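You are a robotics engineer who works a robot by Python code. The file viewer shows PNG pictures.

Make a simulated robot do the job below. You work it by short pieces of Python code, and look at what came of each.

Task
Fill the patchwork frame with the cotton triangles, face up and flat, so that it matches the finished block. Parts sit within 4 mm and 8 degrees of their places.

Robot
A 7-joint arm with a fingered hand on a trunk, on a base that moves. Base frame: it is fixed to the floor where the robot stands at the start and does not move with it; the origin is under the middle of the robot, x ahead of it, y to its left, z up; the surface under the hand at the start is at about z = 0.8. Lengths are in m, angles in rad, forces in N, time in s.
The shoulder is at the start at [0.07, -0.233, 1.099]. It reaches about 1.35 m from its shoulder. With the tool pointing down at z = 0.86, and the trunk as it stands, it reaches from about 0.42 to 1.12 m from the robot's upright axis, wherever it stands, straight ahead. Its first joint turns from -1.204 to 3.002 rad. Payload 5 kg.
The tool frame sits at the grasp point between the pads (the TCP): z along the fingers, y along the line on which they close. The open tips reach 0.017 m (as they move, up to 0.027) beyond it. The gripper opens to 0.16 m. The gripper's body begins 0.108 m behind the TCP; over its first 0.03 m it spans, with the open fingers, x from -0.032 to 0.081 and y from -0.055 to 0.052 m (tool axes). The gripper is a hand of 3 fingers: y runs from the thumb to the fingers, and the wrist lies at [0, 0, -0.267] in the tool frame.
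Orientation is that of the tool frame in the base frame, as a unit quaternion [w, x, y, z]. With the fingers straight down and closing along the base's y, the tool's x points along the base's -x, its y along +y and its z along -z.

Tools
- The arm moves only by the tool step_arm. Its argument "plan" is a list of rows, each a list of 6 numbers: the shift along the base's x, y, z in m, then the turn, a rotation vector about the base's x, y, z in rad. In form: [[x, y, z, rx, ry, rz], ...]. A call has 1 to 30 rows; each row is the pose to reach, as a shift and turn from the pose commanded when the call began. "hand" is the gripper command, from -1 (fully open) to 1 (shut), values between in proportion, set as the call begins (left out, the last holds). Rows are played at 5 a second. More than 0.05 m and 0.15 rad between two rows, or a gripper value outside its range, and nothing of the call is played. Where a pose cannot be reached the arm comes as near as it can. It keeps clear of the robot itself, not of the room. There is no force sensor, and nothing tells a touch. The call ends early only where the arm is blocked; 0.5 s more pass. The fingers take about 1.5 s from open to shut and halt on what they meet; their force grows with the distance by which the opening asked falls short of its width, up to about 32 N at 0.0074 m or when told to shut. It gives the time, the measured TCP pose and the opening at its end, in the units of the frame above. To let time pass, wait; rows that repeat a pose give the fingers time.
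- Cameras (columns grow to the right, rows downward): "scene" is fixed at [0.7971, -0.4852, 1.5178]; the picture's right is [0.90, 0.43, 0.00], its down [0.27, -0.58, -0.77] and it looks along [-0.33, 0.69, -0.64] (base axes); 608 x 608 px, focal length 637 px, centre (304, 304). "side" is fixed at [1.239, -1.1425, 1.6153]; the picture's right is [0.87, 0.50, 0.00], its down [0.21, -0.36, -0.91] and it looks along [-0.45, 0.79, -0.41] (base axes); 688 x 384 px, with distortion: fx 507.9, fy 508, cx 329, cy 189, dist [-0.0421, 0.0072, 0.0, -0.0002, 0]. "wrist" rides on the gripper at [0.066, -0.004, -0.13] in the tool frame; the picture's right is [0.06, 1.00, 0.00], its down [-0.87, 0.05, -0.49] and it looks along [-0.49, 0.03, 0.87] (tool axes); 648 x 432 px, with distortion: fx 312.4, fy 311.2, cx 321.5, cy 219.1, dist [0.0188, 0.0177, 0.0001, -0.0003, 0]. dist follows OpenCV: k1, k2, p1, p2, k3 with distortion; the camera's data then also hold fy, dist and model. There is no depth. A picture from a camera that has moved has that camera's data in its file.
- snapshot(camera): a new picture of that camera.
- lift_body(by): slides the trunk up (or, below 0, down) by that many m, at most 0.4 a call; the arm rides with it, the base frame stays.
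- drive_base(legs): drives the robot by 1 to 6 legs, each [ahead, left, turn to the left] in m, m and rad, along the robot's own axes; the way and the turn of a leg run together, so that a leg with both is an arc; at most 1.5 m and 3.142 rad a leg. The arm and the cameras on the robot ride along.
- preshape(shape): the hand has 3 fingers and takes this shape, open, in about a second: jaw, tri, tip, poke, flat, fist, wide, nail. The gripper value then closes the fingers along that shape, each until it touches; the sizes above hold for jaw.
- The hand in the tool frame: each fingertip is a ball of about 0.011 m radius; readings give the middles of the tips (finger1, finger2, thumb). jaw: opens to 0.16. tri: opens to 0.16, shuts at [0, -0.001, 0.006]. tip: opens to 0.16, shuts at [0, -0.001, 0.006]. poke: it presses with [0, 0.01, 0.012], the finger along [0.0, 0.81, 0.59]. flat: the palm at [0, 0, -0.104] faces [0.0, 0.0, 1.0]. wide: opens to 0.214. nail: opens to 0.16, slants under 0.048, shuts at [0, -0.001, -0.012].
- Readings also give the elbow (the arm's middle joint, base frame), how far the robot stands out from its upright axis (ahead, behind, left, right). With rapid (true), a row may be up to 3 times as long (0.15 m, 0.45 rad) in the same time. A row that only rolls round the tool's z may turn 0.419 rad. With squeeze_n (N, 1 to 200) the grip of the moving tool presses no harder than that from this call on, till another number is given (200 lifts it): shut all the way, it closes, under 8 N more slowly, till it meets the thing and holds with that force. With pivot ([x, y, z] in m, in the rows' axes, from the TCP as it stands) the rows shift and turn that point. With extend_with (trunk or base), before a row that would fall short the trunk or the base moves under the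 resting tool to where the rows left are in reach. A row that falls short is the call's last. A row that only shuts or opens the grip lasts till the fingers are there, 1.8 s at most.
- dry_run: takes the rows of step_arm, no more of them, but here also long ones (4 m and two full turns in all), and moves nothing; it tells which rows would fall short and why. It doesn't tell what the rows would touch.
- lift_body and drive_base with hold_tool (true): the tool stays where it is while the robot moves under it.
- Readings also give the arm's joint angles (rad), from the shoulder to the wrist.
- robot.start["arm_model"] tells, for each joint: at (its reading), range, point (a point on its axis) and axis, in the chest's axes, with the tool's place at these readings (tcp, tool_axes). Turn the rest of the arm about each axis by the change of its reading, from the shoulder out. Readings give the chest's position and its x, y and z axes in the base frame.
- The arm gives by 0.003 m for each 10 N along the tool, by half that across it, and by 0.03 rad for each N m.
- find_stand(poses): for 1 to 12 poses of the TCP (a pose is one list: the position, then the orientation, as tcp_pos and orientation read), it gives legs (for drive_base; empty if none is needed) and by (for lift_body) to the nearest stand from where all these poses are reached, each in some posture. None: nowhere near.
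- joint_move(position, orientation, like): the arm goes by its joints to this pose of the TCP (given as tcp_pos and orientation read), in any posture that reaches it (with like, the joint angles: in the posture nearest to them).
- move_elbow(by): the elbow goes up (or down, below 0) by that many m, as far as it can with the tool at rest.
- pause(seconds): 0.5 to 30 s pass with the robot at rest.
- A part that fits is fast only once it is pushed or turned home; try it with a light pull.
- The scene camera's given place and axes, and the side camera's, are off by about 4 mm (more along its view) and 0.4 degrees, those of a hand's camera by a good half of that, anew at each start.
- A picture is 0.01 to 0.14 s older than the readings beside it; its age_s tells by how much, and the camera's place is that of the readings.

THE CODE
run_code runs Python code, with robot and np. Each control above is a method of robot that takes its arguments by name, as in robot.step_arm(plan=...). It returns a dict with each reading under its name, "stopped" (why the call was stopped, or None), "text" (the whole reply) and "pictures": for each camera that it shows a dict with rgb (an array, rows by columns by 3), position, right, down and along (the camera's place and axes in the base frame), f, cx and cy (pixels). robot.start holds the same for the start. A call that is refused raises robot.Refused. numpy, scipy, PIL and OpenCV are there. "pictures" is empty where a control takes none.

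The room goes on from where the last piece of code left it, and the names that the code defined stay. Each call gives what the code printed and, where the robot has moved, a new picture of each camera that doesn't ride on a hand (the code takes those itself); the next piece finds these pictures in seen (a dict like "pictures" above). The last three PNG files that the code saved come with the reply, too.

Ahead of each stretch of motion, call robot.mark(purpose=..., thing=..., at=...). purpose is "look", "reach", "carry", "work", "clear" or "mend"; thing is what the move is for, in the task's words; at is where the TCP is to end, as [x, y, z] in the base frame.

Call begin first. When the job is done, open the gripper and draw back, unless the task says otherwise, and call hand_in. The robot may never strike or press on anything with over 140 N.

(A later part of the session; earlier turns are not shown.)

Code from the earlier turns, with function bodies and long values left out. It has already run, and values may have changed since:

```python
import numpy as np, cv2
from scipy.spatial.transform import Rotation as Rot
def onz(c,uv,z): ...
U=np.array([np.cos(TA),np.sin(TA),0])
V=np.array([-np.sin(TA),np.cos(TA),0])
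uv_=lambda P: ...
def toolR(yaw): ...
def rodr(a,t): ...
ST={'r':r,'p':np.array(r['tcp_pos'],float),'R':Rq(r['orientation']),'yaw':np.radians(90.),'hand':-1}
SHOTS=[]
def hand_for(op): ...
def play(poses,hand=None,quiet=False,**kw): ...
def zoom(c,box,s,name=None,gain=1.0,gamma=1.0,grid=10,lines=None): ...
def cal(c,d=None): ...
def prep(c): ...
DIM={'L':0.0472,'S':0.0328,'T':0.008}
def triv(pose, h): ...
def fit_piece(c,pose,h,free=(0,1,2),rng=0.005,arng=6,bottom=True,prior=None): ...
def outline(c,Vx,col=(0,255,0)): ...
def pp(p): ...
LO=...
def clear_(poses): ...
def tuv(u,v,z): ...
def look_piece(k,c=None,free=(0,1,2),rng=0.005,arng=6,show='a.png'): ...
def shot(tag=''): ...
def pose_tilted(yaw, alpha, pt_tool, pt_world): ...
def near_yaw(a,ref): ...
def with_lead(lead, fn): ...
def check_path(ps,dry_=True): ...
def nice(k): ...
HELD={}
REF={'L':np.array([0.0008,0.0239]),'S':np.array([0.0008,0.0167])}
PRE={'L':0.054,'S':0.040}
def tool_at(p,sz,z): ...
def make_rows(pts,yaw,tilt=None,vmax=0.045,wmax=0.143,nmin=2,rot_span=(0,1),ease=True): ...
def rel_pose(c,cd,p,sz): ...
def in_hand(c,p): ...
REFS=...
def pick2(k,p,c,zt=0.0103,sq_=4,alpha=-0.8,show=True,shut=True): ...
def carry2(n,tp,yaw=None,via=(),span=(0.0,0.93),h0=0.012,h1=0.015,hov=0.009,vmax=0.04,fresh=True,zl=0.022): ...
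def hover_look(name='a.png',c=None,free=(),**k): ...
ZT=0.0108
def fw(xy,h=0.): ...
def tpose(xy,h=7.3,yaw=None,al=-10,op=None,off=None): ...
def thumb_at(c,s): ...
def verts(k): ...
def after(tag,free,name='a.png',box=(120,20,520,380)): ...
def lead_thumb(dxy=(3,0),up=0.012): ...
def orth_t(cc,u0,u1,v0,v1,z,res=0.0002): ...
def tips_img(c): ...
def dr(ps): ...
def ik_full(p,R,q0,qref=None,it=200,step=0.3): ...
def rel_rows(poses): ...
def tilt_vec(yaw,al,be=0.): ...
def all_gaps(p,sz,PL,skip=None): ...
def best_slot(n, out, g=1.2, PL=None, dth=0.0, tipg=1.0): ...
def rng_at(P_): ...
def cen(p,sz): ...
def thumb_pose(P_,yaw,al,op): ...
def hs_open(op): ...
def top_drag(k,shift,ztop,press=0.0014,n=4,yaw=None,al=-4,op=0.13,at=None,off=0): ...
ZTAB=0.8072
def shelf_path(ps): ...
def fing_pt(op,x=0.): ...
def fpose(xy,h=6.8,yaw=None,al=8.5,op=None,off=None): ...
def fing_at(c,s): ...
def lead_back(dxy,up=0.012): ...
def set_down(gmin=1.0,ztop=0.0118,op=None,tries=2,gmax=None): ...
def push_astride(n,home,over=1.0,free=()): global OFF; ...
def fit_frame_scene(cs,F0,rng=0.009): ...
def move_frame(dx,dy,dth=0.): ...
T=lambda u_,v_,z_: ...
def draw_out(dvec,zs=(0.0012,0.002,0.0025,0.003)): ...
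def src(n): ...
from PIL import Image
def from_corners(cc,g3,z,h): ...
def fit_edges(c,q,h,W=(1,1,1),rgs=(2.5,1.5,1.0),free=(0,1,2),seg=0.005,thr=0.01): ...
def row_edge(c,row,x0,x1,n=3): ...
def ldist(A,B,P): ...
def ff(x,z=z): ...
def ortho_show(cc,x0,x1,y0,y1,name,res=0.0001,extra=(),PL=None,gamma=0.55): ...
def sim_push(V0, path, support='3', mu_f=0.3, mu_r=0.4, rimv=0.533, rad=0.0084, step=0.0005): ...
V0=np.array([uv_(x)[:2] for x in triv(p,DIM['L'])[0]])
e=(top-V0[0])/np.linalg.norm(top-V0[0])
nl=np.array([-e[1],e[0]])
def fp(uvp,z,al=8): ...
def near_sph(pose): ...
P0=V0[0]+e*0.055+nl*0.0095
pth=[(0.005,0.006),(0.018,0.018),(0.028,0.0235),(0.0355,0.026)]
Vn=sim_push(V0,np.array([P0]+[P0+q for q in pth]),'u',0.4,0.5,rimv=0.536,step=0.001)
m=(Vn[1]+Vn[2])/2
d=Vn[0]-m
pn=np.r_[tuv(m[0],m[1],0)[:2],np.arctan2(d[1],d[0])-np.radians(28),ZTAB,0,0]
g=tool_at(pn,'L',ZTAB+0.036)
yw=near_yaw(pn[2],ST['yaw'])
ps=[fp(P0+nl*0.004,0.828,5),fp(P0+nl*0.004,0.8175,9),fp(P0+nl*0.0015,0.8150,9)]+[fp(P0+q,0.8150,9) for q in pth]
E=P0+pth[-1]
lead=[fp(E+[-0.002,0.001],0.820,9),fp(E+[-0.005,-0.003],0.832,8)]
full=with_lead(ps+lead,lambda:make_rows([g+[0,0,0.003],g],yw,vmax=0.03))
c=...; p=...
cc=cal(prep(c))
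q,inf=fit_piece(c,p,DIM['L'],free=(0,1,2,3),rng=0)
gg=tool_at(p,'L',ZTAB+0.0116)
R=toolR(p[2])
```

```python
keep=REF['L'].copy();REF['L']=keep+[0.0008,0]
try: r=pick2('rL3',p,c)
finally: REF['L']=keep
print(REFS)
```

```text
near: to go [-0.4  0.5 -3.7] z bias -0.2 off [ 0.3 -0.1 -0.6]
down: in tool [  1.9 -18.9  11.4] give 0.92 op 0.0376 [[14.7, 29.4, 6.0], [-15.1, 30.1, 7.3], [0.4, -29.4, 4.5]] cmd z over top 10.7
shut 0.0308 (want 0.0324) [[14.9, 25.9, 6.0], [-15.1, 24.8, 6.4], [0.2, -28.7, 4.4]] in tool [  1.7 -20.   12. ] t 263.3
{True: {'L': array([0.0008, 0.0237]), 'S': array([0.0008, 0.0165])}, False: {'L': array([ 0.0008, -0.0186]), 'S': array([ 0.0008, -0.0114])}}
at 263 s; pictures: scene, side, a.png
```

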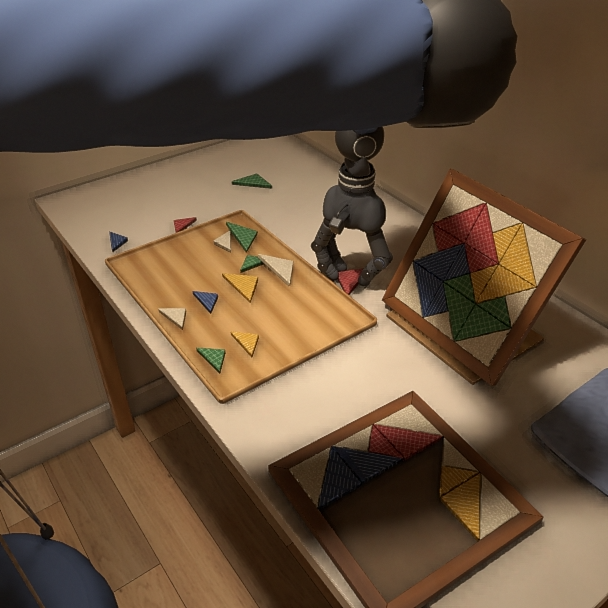

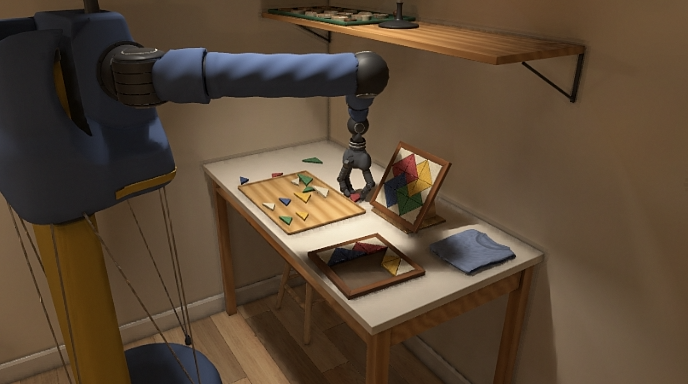

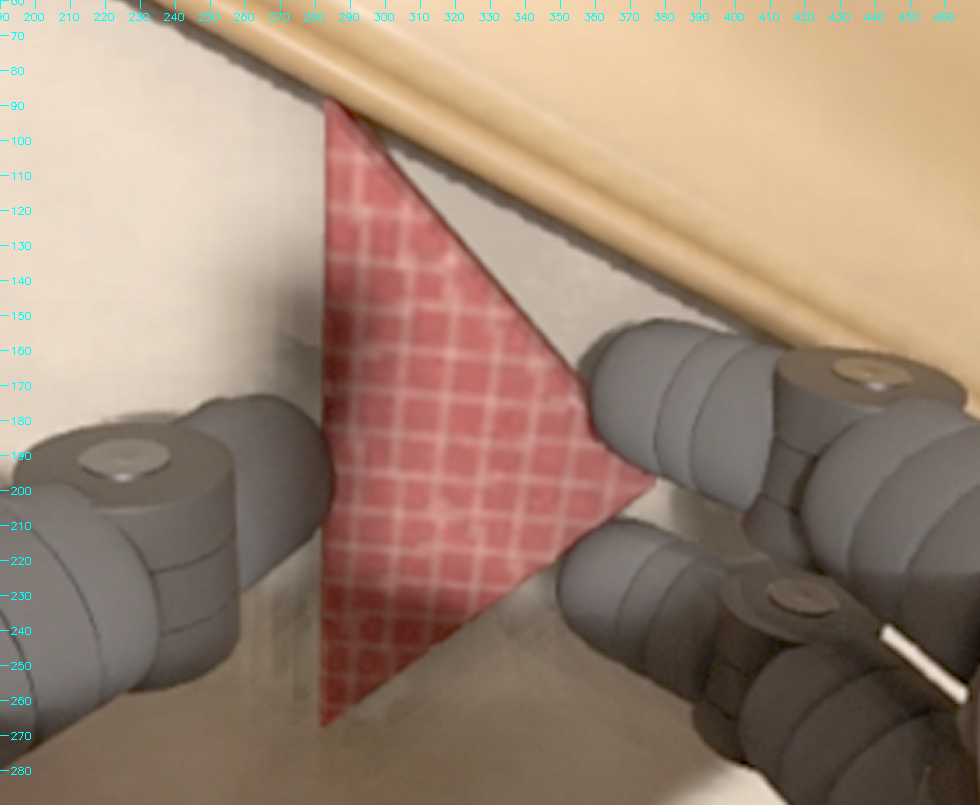

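```python
print(tips_img(HELD['shut']),tips_img(HELD['down']))
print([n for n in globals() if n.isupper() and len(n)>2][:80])
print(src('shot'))
```

```text
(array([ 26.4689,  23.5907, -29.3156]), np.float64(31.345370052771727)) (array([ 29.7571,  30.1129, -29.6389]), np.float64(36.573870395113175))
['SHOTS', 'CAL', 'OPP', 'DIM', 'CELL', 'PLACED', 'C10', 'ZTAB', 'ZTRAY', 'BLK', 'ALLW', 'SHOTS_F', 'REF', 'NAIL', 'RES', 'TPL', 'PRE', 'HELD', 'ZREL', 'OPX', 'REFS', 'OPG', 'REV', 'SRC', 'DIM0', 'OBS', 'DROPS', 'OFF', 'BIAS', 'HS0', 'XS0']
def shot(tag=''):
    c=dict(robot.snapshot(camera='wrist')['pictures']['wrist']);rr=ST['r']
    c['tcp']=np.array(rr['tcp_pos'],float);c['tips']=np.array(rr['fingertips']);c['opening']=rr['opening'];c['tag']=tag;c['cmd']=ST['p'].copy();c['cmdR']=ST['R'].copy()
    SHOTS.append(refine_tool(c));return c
at 263 s; pictures: none, as the robot has not moved
```

```python
L_=[x for x in SHOTS if x['tag'].startswith('shut') and 'L' in x['tag'][5:]]
ims=[]
for x in L_:
    if x['opening']<0.037:
        t_=tips_img(x);print(x['tag'],x['opening'],np.round(t_[0],1),round(t_[1],1));im=zoom(x,(250,130,410,260),3,None,gamma=0.6,grid=0);cv2.putText(im,x['tag'],(5,20),0,0.6,(0,255,255),2);ims.append(im)
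ims=ims[-6:]
while len(ims)%3: ims.append(ims[-1]*0)
Image.fromarray(np.vstack([np.hstack(ims[i:i+3]) for i in range(0,len(ims),3)])).save('a.png')
```

```text
shut rL2 0.0328 [ 20.8  29.5 -29.5] 31.7
shut rL2 b 0.0325 [ 22.4  25.2 -30.8] 31.6
shut cL3 0.0289 [ 23.7  24.  -25.4] 26.2
shut yL2 0.0326 [ 25.6  25.3 -30.4] 32.9
shut rL3 0.0308 [ 26.5  23.6 -29.3] 31.3
at 263 s; pictures: a.png
```

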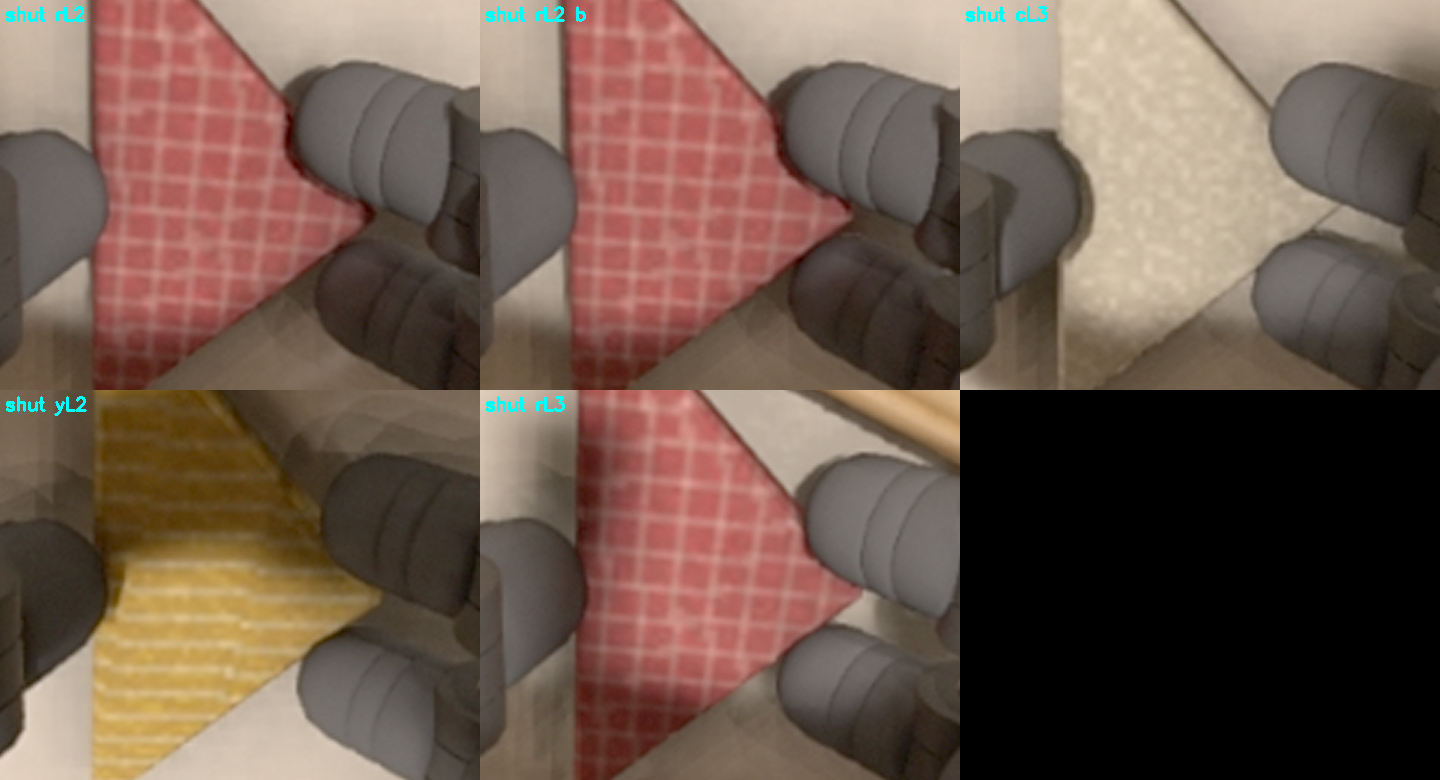

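```python
HELD['zt']=ZT
tp=best_slot('rT',(0.0,1),1.35)
ok=carry2('rT',tp,yaw=np.radians(192.4),via=[tuv(0.20,0.44,0.858),tuv(0.30,0.36,0.865)],hov=0.008,h0=0.012,h1=0.02)
if ok: c,s,hp=hover_look()
```

```text
rT target off nominal [-0.41 -0.14] {'rimT': 2.49, 'cTL': 3.08, 'rTL': 1.35, 'rLf': 3.06, 'yTR': 3.47, 'cT': 1.35, 'yT': 1.37}
lift opening 0.0249 creep (array([-7.14,  1.6 , 20.03]), 1.72)
grip changed
at 265 s; pictures: scene, side
```

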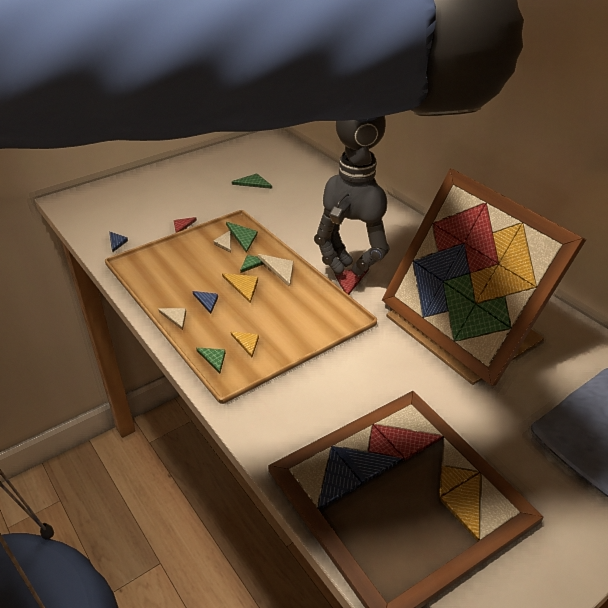

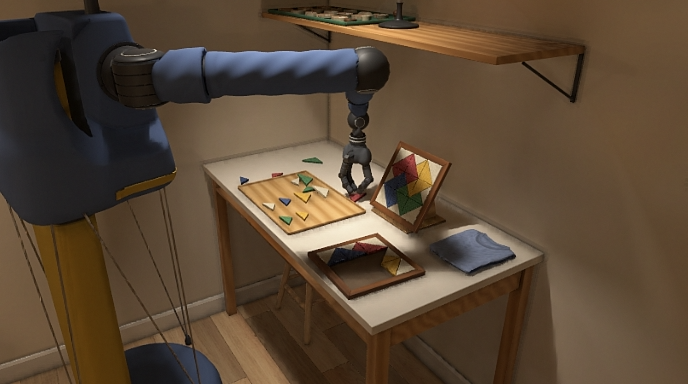

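```python
c=shot('after slip');print(ST['r']['opening'],ST['r']['time_s'],ST['p'])
LO['rL3']=p.copy();p2,c=look_piece('rL3',c=c,rng=0.008,arng=10,show=None)
print(np.round([uv_(x)[:2] for x in triv(p2,DIM['L'])[0]],4))
zoom(c,(200,50,440,290),4.5,'a.png',gamma=0.6,grid=50,lines=[outline(c,triv(p2,DIM['L'])[0])])
ims=[zoom(x,(255,65,335,125),7,None,gamma=0.6) for x in (HELD['pre'],HELD['down'],HELD['shut'],c)]
Image.fromarray(np.vstack([np.hstack(ims[:2]),np.hstack(ims[2:])])).save('b.png')
sd=robot.snapshot(camera='scene')['pictures']['scene'];zoom(sd,(310,230,400,310),10,'c.png',gamma=0.7)
```

```text
0.0249 264.8 [0.4749 0.3996 0.8399]
rL3 [0.4935 0.3961 -185.5 deg z 0.8072 tilt 0.0 0.0] -> [0.4937 0.3959 -183.4 deg z 0.8072 tilt 0.0 0.0] [5, 5, 5] 0.32 [0.11, -0.06, -0.04]
[[0.2061 0.5612]
 [0.2702 0.5373]
 [0.2299 0.6253]]
at 265 s; pictures: a.png, b.png, c.png
```

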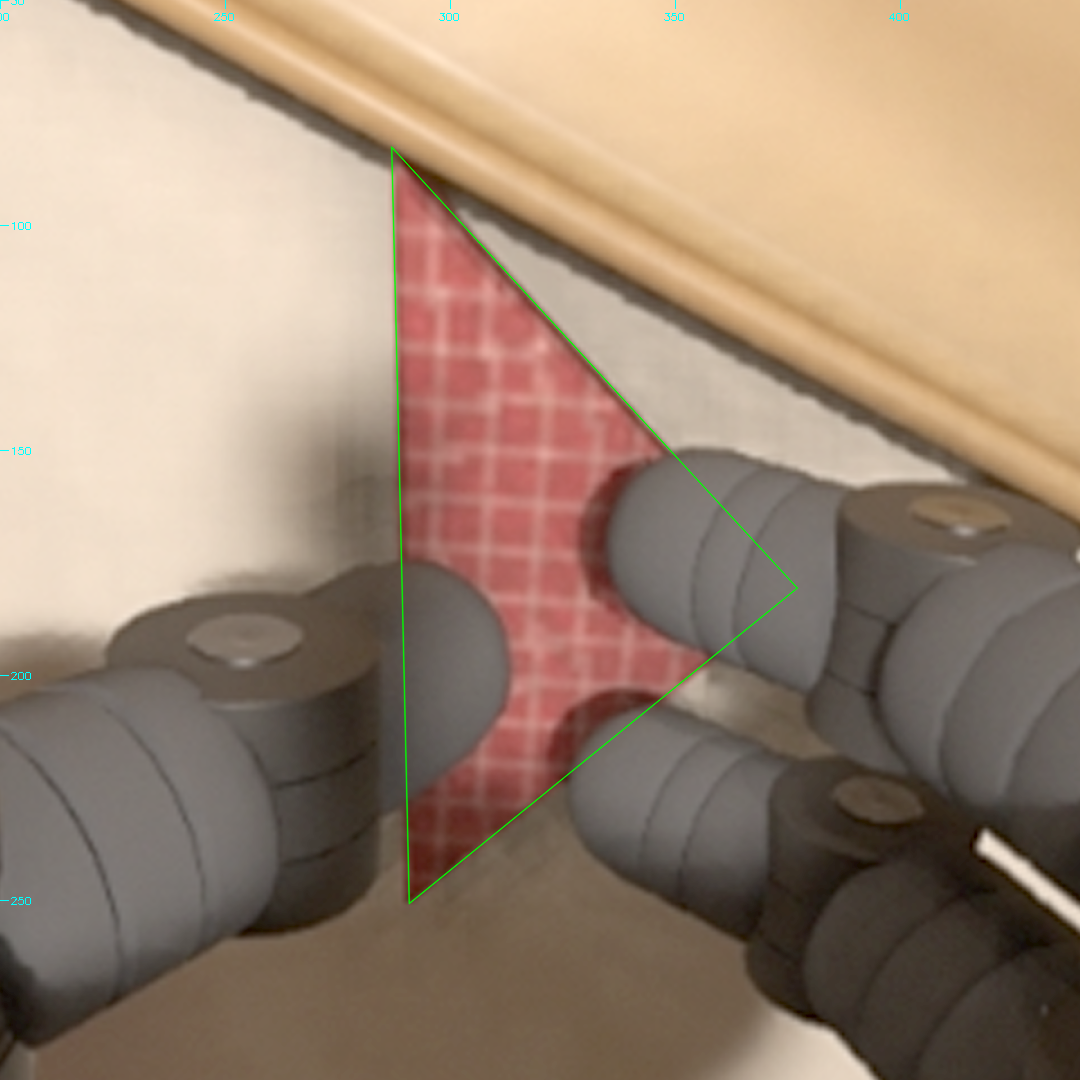

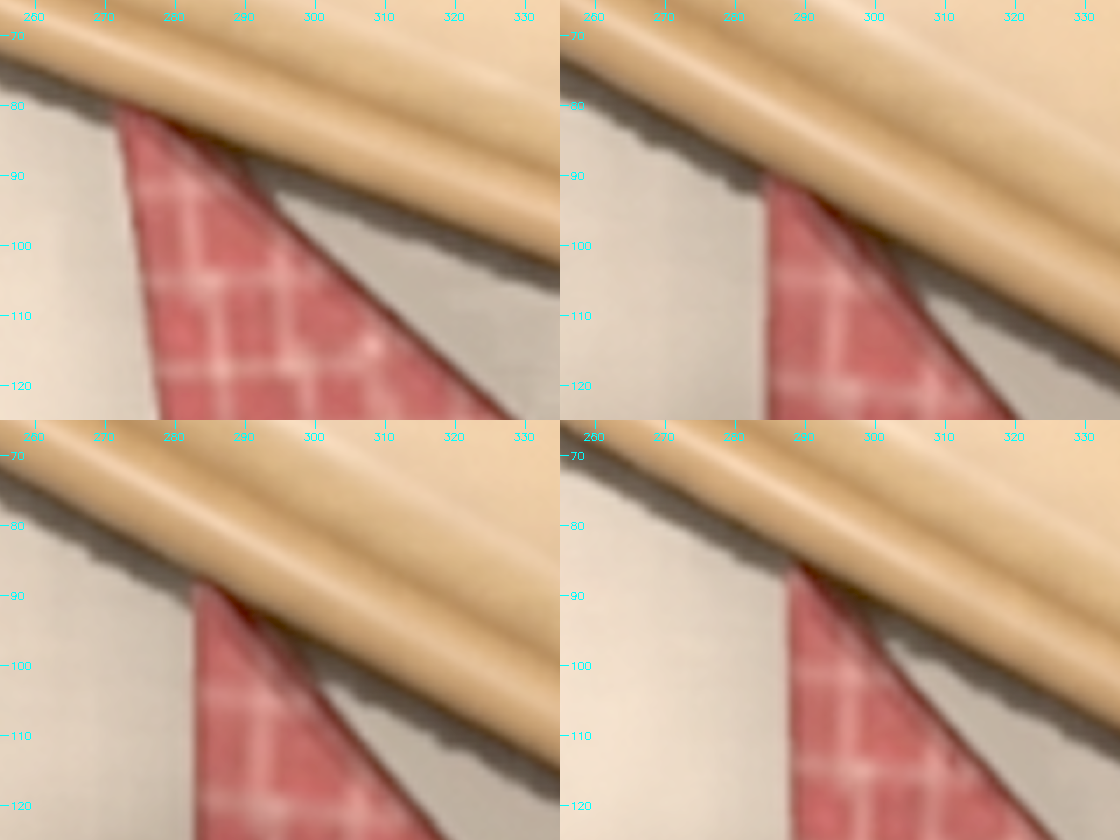

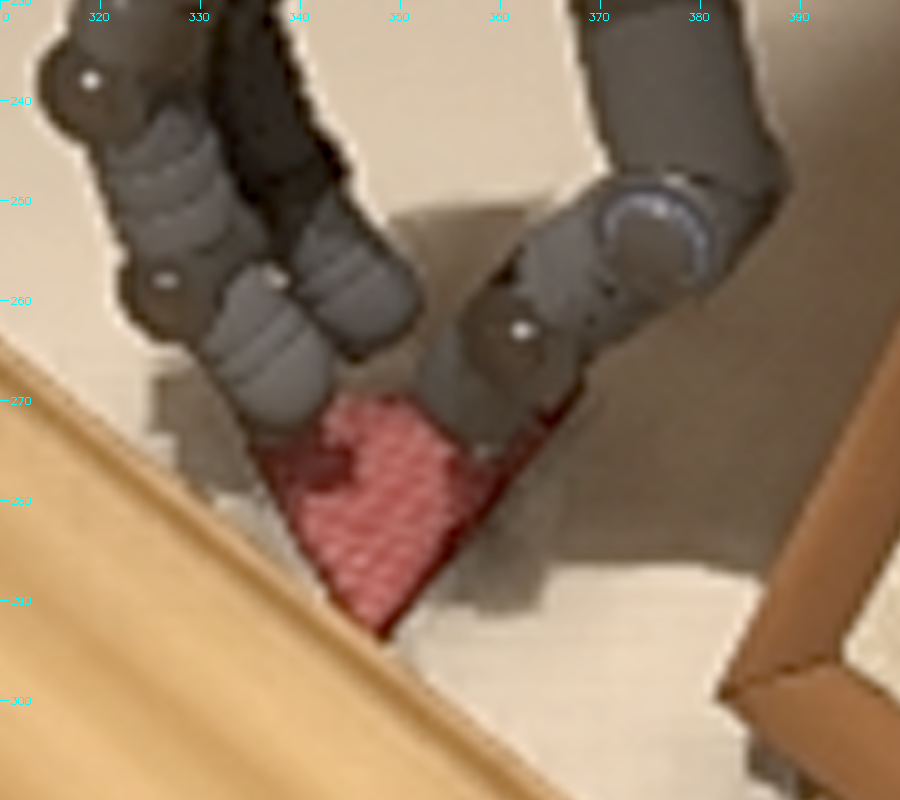

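```python
p=p2.copy();LO['rL3']=p.copy()
V0=np.array([uv_(x)[:2] for x in triv(p,DIM['L'])[0]]);rt=V0[np.argmax(V0[:,0])];e=(rt-V0[0])/np.linalg.norm(rt-V0[0]);no=np.array([e[1],-e[0]])
P0=V0[0]+e*0.0035+no*0.011;mv=-no*0.012+e*0.002
for sup in ('3','u'):
    Vn=sim_push(V0,np.array([P0,P0+mv]),sup,0.4,0.5,rimv=0.537,rad=0.0086,step=0.0005);m=(Vn[1]+Vn[2])/2;d=Vn[0]-m;print(np.round(Vn*1e3,1).tolist(),m,np.degrees(np.arctan2(d[1],d[0]))%360)
op=0.043;yw=np.radians(169);off=c['tcp']-c['cmd'];print(P0,off)
fp=lambda uvp,z,al=-0.8:pose_tilted(yw,np.radians(al),fing_pt(op,0.0142),tuv(uvp[0],uvp[1],z)-off*[0.7,0.7,0])
ps=[fp(P0,0.834),fp(P0,0.834),fp(P0,0.827),fp(P0,0.8205)]
print(clear_(ps+[fp(P0+mv,0.814)]))
robot.mark(purpose='mend',thing=nice('rL3')+': push it farther from the tray rim',at=[float(x) for x in fp(P0+mv,0.814)[0]])
r=play(ps,hand=hand_for(op),squeeze_n=10)
c1=shot('by rL3');q,inf=fit_piece(c1,p,DIM['L'],rng=0.002,arng=2);print(pp(q),inf['rms'])
F1=c1['tcp']+c1['Rt']@fing_pt(c1['opening'],0.0142);print('finger',uv_(F1),'rel. piece',np.round((uv_(F1)[:2]-uv_(triv(q,DIM['L'])[0][0])[:2]-(P0-V0[0]))*1e3,1),c1['tips'])
zoom(c1,(200,50,440,290),4,'a.png',gamma=0.6,grid=50,lines=[outline(c1,triv(q,DIM['L'])[0])])
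```

```text
[[210.4, 570.7], [270.2, 537.3], [243.7, 630.4]] [0.257  0.5839] 195.8728352799882
[[209.8, 571.1], [269.1, 537.0], [243.9, 630.5]] [0.2565 0.5837] 195.1041950298407
[0.2055 0.5496] [ 0.0011 -0.001  -0.001 ]
(np.float64(0.004), np.float64(0.209))
t 266.8 tcp [0.4714, 0.3973, 0.8262] err mm [-1.8 -0.8 -0. ] mrad [-1.  3.  4.] open 0.0416 q [ 1.6   0.68 -1.96  1.61 -1.18  0.01  0.8 ] elb [0.56 0.35 1.35] 
[0.4930 0.3975 -183.9 deg z 0.8072 tilt 0.0 0.0] 0.27
finger [0.204  0.5501 0.8191] rel. piece [ 0.  -0.9] [[ 0.0154  0.0316  0.0071]
 [-0.0152  0.0324  0.0071]
 [-0.0007 -0.0329  0.0058]]
at 267 s; pictures: scene, side, a.png
```

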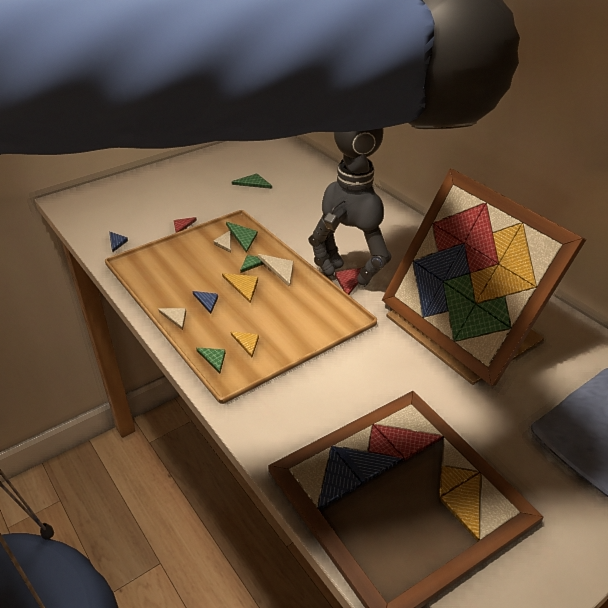

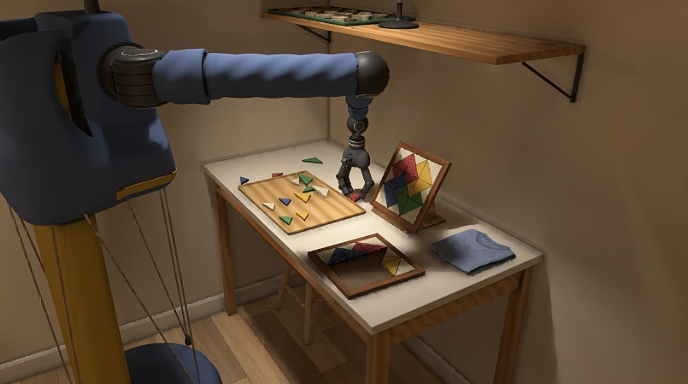

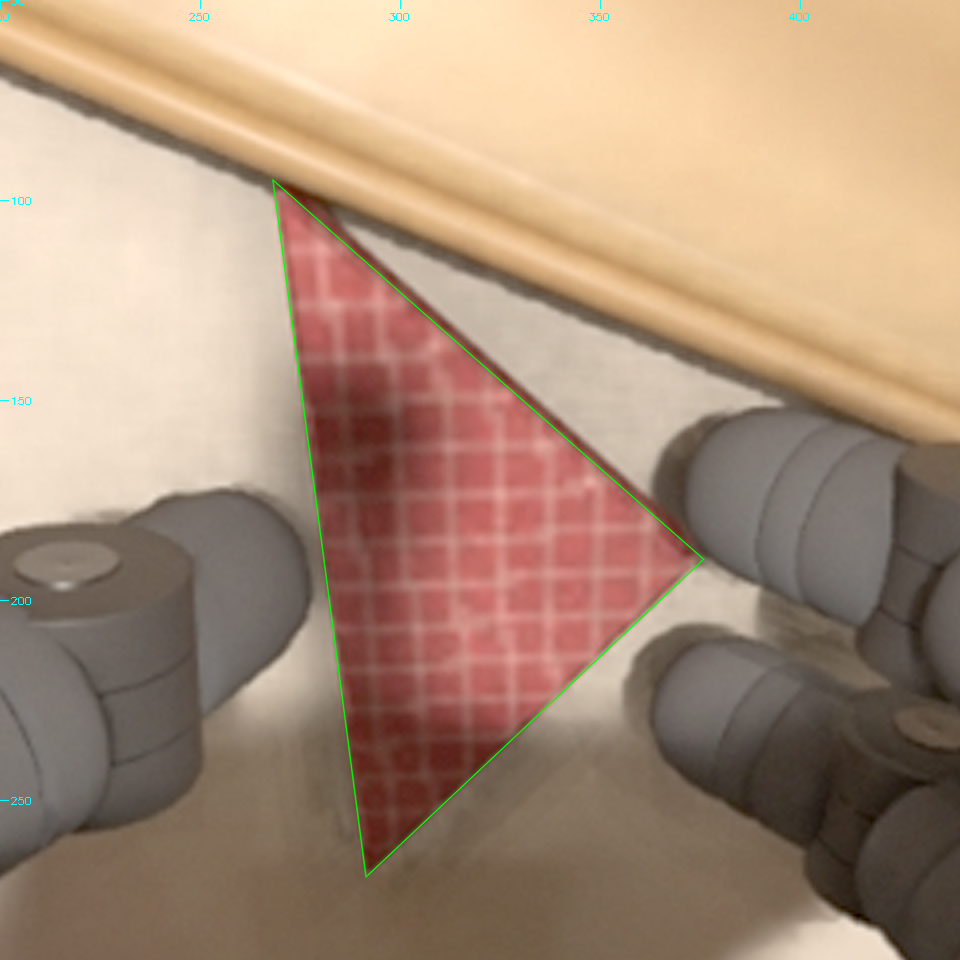

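```python
dz=ZTAB+0.0130-(0.5*c1['tcp'][2]+0.5*c1['tcp_r'][2]);print(dz,c1['tcp'],c1['tcp_r'])
p0=ST['p'].copy();R,yw=ST['R'],ST['yaw'];mvs=[(0,0.0005,0.7*dz),(0,0.001,dz),(-0.002,0.004,dz),(-0.007,0.009,dz),(-0.012,0.014,dz),(-0.014,0.016,dz)]
ps=[(p0+U*a+V*b+[0,0,z_],R,yw) for a,b,z_ in mvs];print(clear_(ps))
robot.mark(purpose='mend',thing=nice('rL3')+': slide it clear of the tray rim',at=[float(x) for x in ps[-1][0]])
r=play(ps,hand=hand_for(0.038))
c=shot('slid rL3');LO['rL3']=q.copy();LO['rL3'][:2]+=(U*-0.010+V*0.011)[:2];LO['rL3'][2]-=np.radians(6)
p,c=look_piece('rL3',c=c,rng=0.008,arng=10,show=None);print(np.round([uv_(x)[:2] for x in triv(p,DIM['L'])[0]],4),np.round(in_hand(c,p)*1e3,1),c['tips'])
zoom(c,(200,50,440,290),4,'a.png',gamma=0.6,grid=50,lines=[outline(c,triv(p,DIM['L'])[0])])
```

```text
-0.0053261050323055725 [0.4722 0.3988 0.8249] [0.4714 0.3973 0.8262]
(np.float64(0.012), np.float64(0.204))
t 268.4 tcp [0.4679, 0.4182, 0.8187] err mm [-0.5 -0.6 -2.2] mrad [-1.  3.  4.] open 0.0393 q [ 1.59  0.64 -1.97  1.55 -1.17  0.03  0.78] elb [0.55 0.36 1.35] 
rL3 [0.4893 0.4119 -189.9 deg z 0.8072 tilt 0.0 0.0] -> [0.4898 0.4107 -186.1 deg z 0.8072 tilt 0.0 0.0] [6, 8, 7] 0.08 [0.03, 0.03, 0.03]
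[[0.1947 0.5746]
 [0.2577 0.5477]
 [0.2216 0.6375]] [  3.8 -22.2  12.8  80.8] [[ 0.0144  0.0294  0.0061]
 [-0.0156  0.0304  0.0063]
 [-0.0009 -0.031   0.0056]]
at 268 s; pictures: scene, side, a.png
```

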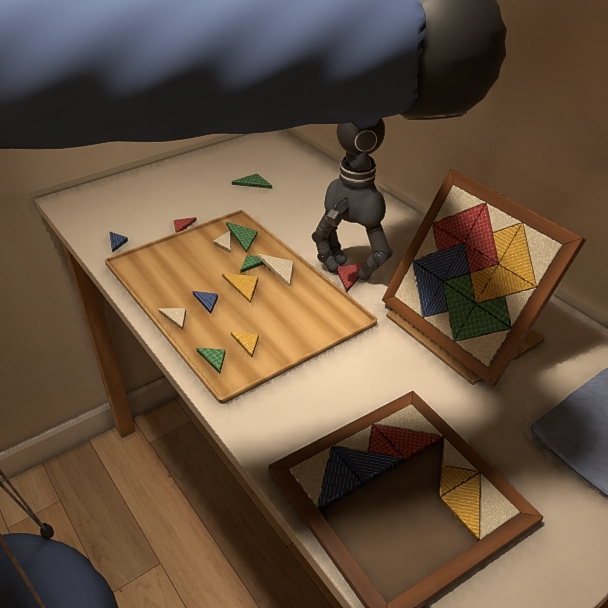

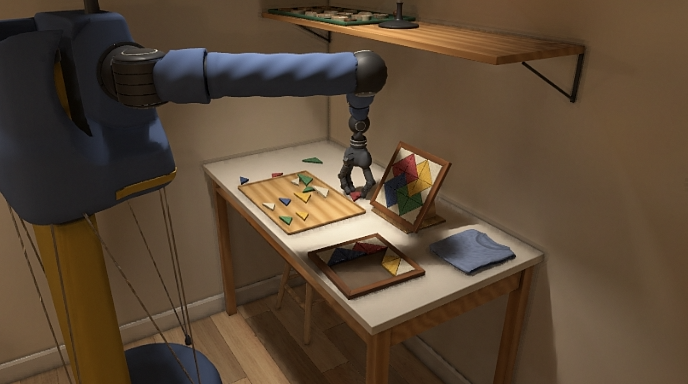

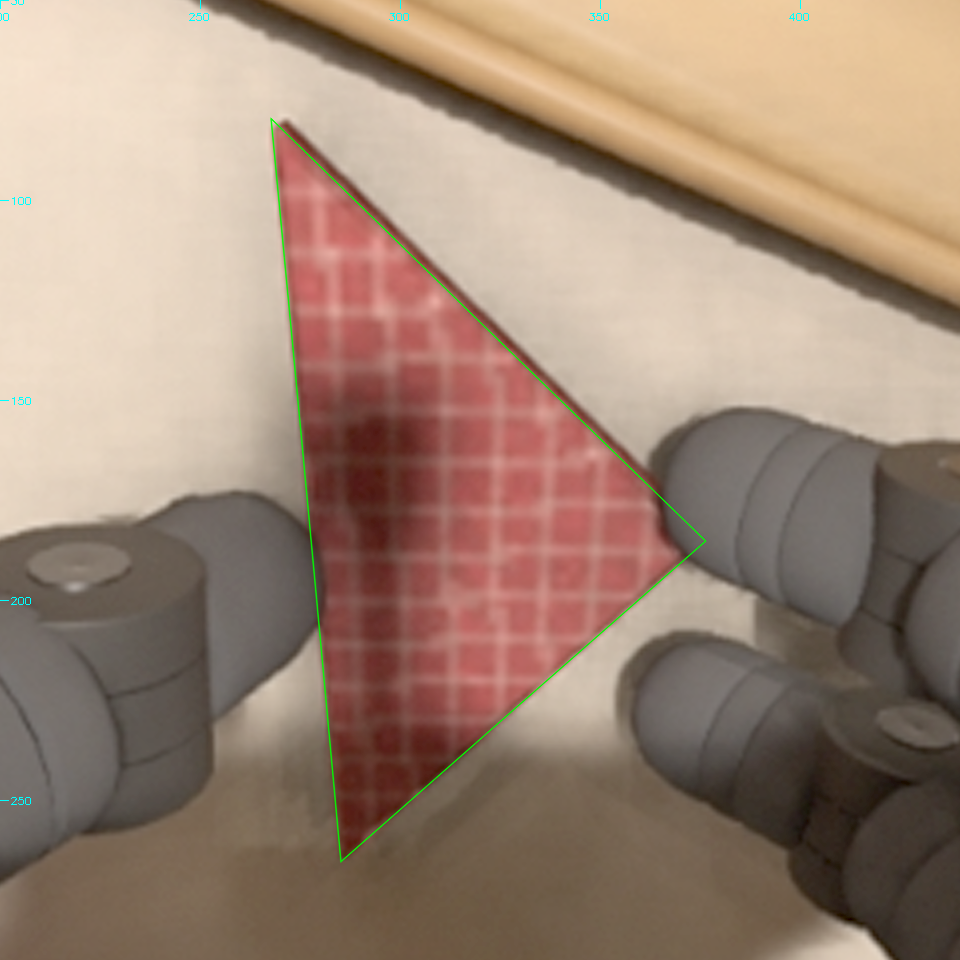

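```python
LO['rL3']=p.copy()
robot.mark(purpose='reach',thing=nice('rL3'),at=[float(x) for x in tool_at(p,'L',ZTAB+0.0112)])
r=pick2('rL3',p,c,near=False,zt=0.0099,shut=False)
cd=HELD['down'];q,inf=fit_piece(cd,p,DIM['L'],rng=0.002,arng=3);print(np.round(in_hand(cd,q)*1e3,1),inf['rms'],inf['mean'],cd['tcp'],cd['tcp_r'],cd['cmd'])
print(np.round(Rot.from_matrix(cd['Rt']@cd['cmdR'].T).as_rotvec()*1e3,1))
```

```text
near: to go [ 2.5 -5.1 -2.6] z bias 0.6 off [ 0.4 -0.3 -0.6]
down: in tool [  1.8 -19.5  11.6] give 1.65 op 0.0392 [[14.4, 29.4, 6.1], [-15.6, 30.4, 6.3], [-0.4, -31.0, 3.9]] cmd z over top 11.2
[  2.6 -19.5  11.   25.4] 0.31 [-0.26, -0.28, -0.36] [0.4708 0.4153 0.8185] [0.47   0.4138 0.8193] [0.4709 0.4138 0.8184]
[-2.6  0.2 -4.2]
at 269 s; pictures: scene, side, a.png
```

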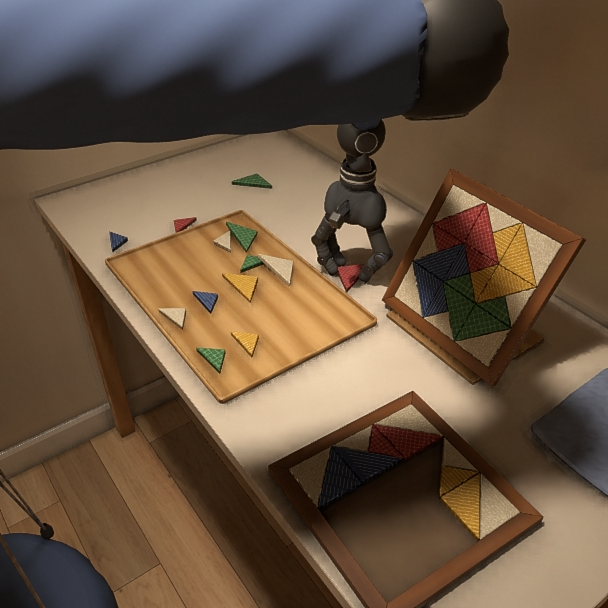

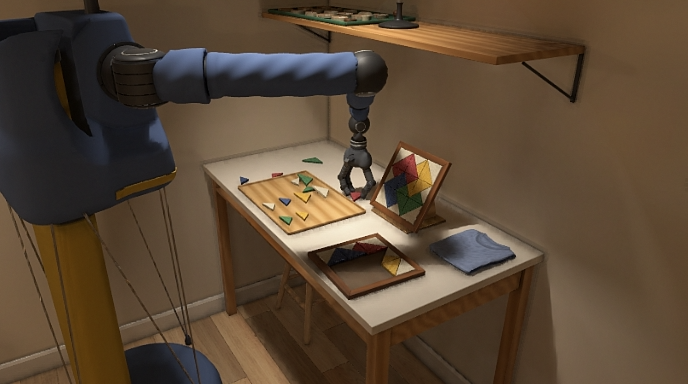

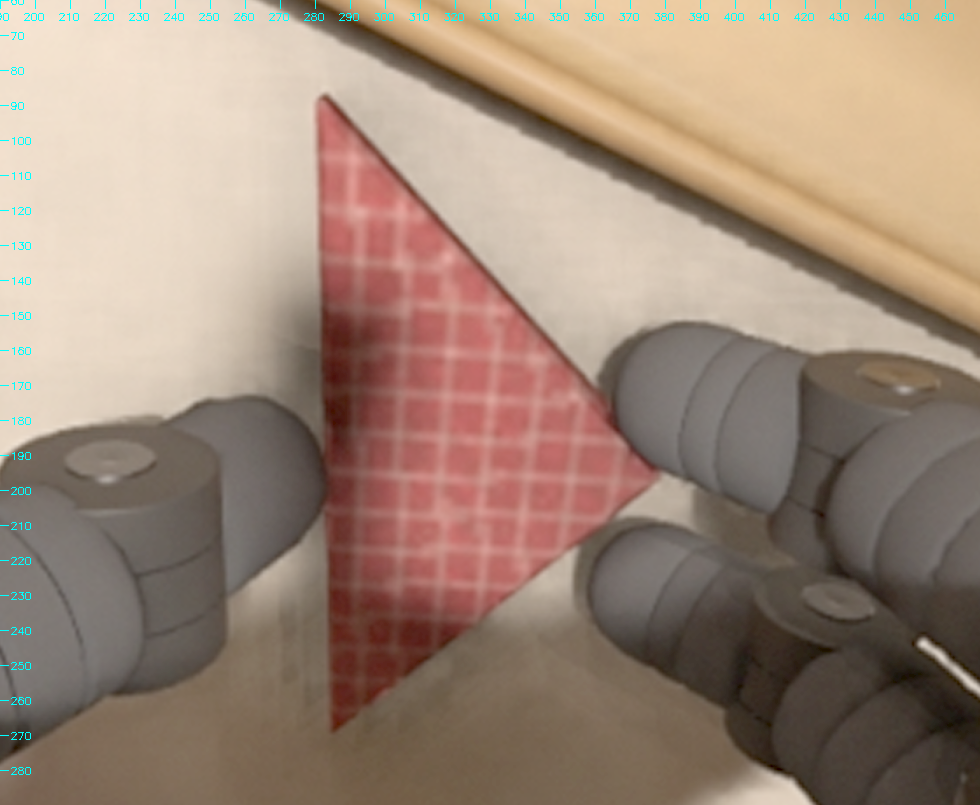

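```python
R=ST['R'];g=ST['p']+R[:,0]*0.0008+[0,0,-0.0012];yw=ST['yaw']+np.radians(0.6);R2=rodr([0,0,1.],np.radians(0.6))@R
r=play([(g,R2,yw),(g,R2,yw)],hand=1,squeeze_n=4,quiet=True)
cs_=shot('shut rL3 b');print(r['opening'],r['time_s'],tips_img(cs_))
import time;time.sleep(0.8)
cs_=shot('shut rL3 b');print(tips_img(cs_))
q,inf=fit_piece(cs_,p,DIM['L'],rng=0.002,arng=3);print(np.round(in_hand(cs_,q)*1e3,1),inf['rms'],inf['mean'],cs_['tcp'],cs_['tcp_r'],cs_['cmd'])
pos2,x=rel_pose(cd,cs_,p,'L');print('moved',np.round((pos2-cd['tcp'])*1e3,2))
zoom(cs_,(190,60,470,290),3.5,'a.png',gamma=0.55)
```

```text
0.0327 270.3 (array([ 27.716 ,  23.8955, -29.4662]), np.float64(32.27202280740113))
(array([ 27.7606,  23.8989, -29.3894]), np.float64(32.219126106088616))
[  2.2 -19.7  12.   26.9] 0.54 [-0.29, -0.59, -0.44] [0.4694 0.4134 0.8195] [0.4706 0.4126 0.8188] [0.4708 0.413  0.8172]
moved [-0.44 -0.31  0.42]
at 270 s; pictures: scene, side, a.png
```

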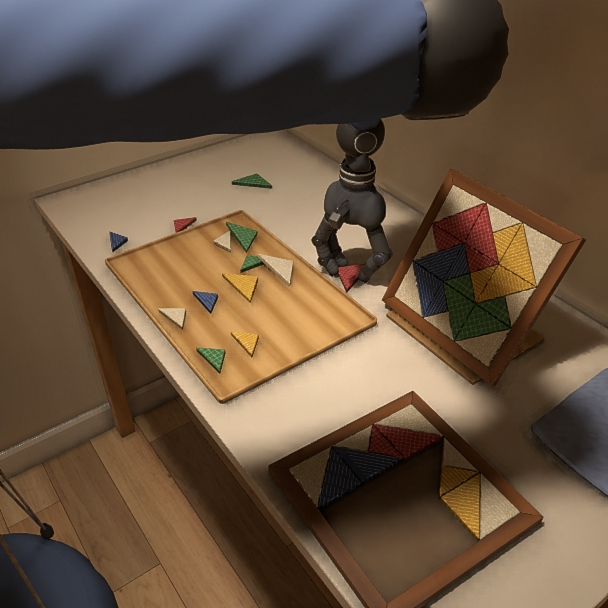

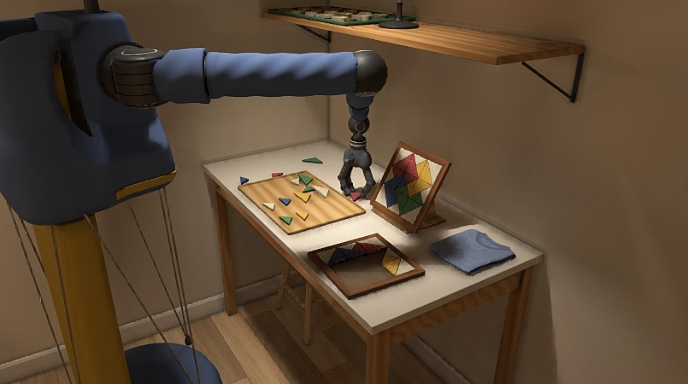

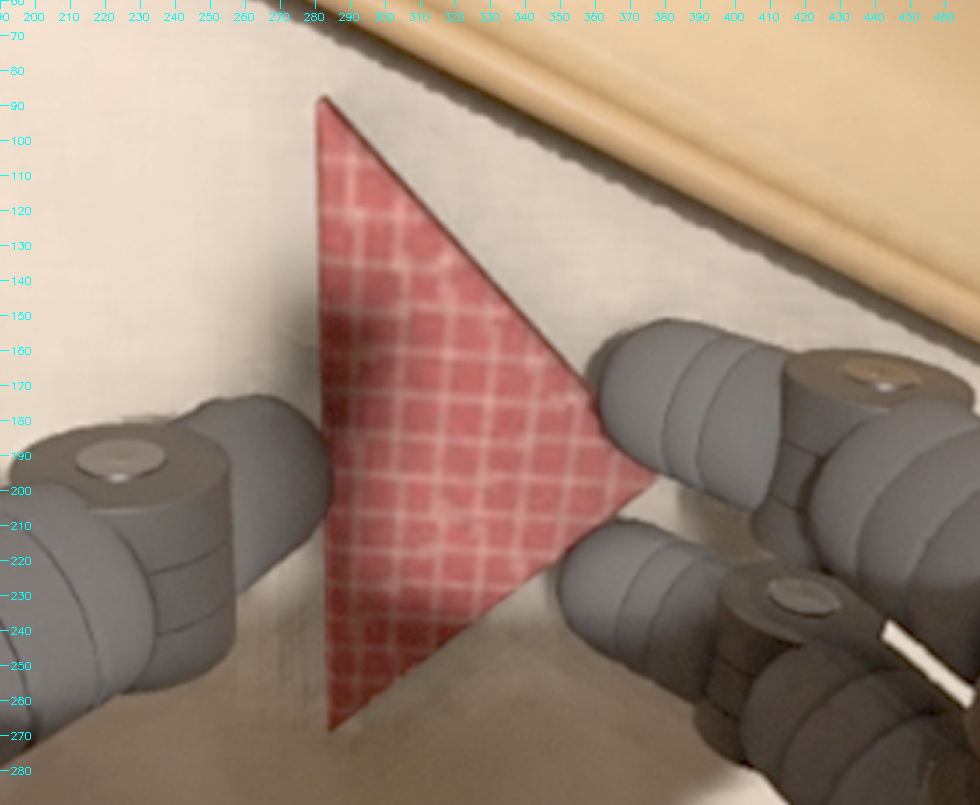

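```python
HELD.update(shut=cs_,op=0.0324,zt=ZT)
ok=carry2('rT',tp,yaw=np.radians(192.4-1.5),via=[tuv(0.20,0.44,0.858),tuv(0.30,0.36,0.865)],hov=0.008,h0=0.012,h1=0.02)
if ok: c,s,hp=hover_look()
```

```text
lift opening 0.0315 creep (array([ 0.21,  0.58, -0.35]), -0.19)
yaw 173 -> 191
rows 16 block/wall clear [0.026, 0.22] z [0.845 0.849 0.853 0.86  0.851 0.845] zmax 0.861 shelf 0.067
t 275.4 tcp [0.722, 0.0569, 0.8447] err mm [-1.3 -0.5 -0.1] mrad [-3.  4. -3.] open 0.0242 q [ 1.66  1.41 -2.02  1.91 -1.23 -0.09 -0.02] elb [0.84 0.06 1.36] 
LOST
at 276 s; pictures: scene, side
```

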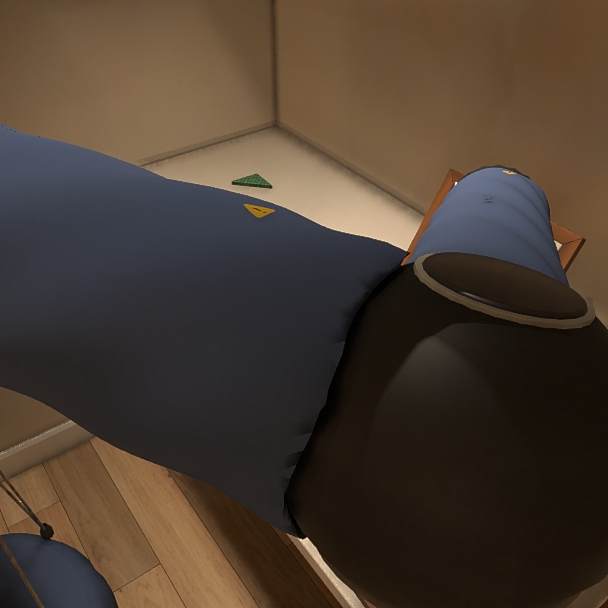

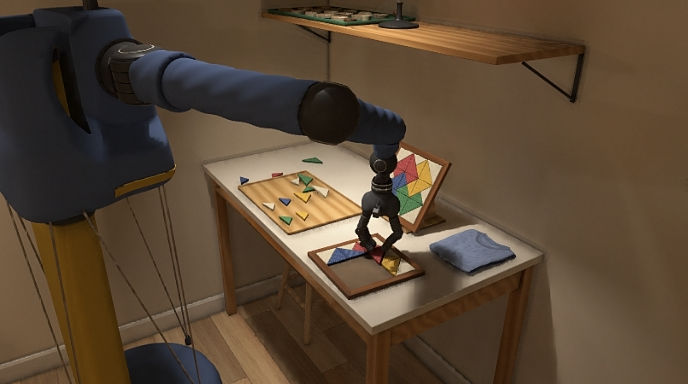

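```python
c=shot('lost rT');zoom(c,(120,20,520,380),2.8,'a.png',gamma=0.6,grid=50)
sd=robot.snapshot(camera='side')['pictures']['side'];zoom(sd,(300,205,440,305),8,'b.png',gamma=0.6)
zoom(HELD['lift'],(190,60,470,290),3.5,'c.png',gamma=0.55);print(tips_img(HELD['lift']))
```

```text
(array([ 26.6186,  24.8413, -28.2553]), np.float64(30.985253067484336))
at 276 s; pictures: a.png, b.png, c.png
```

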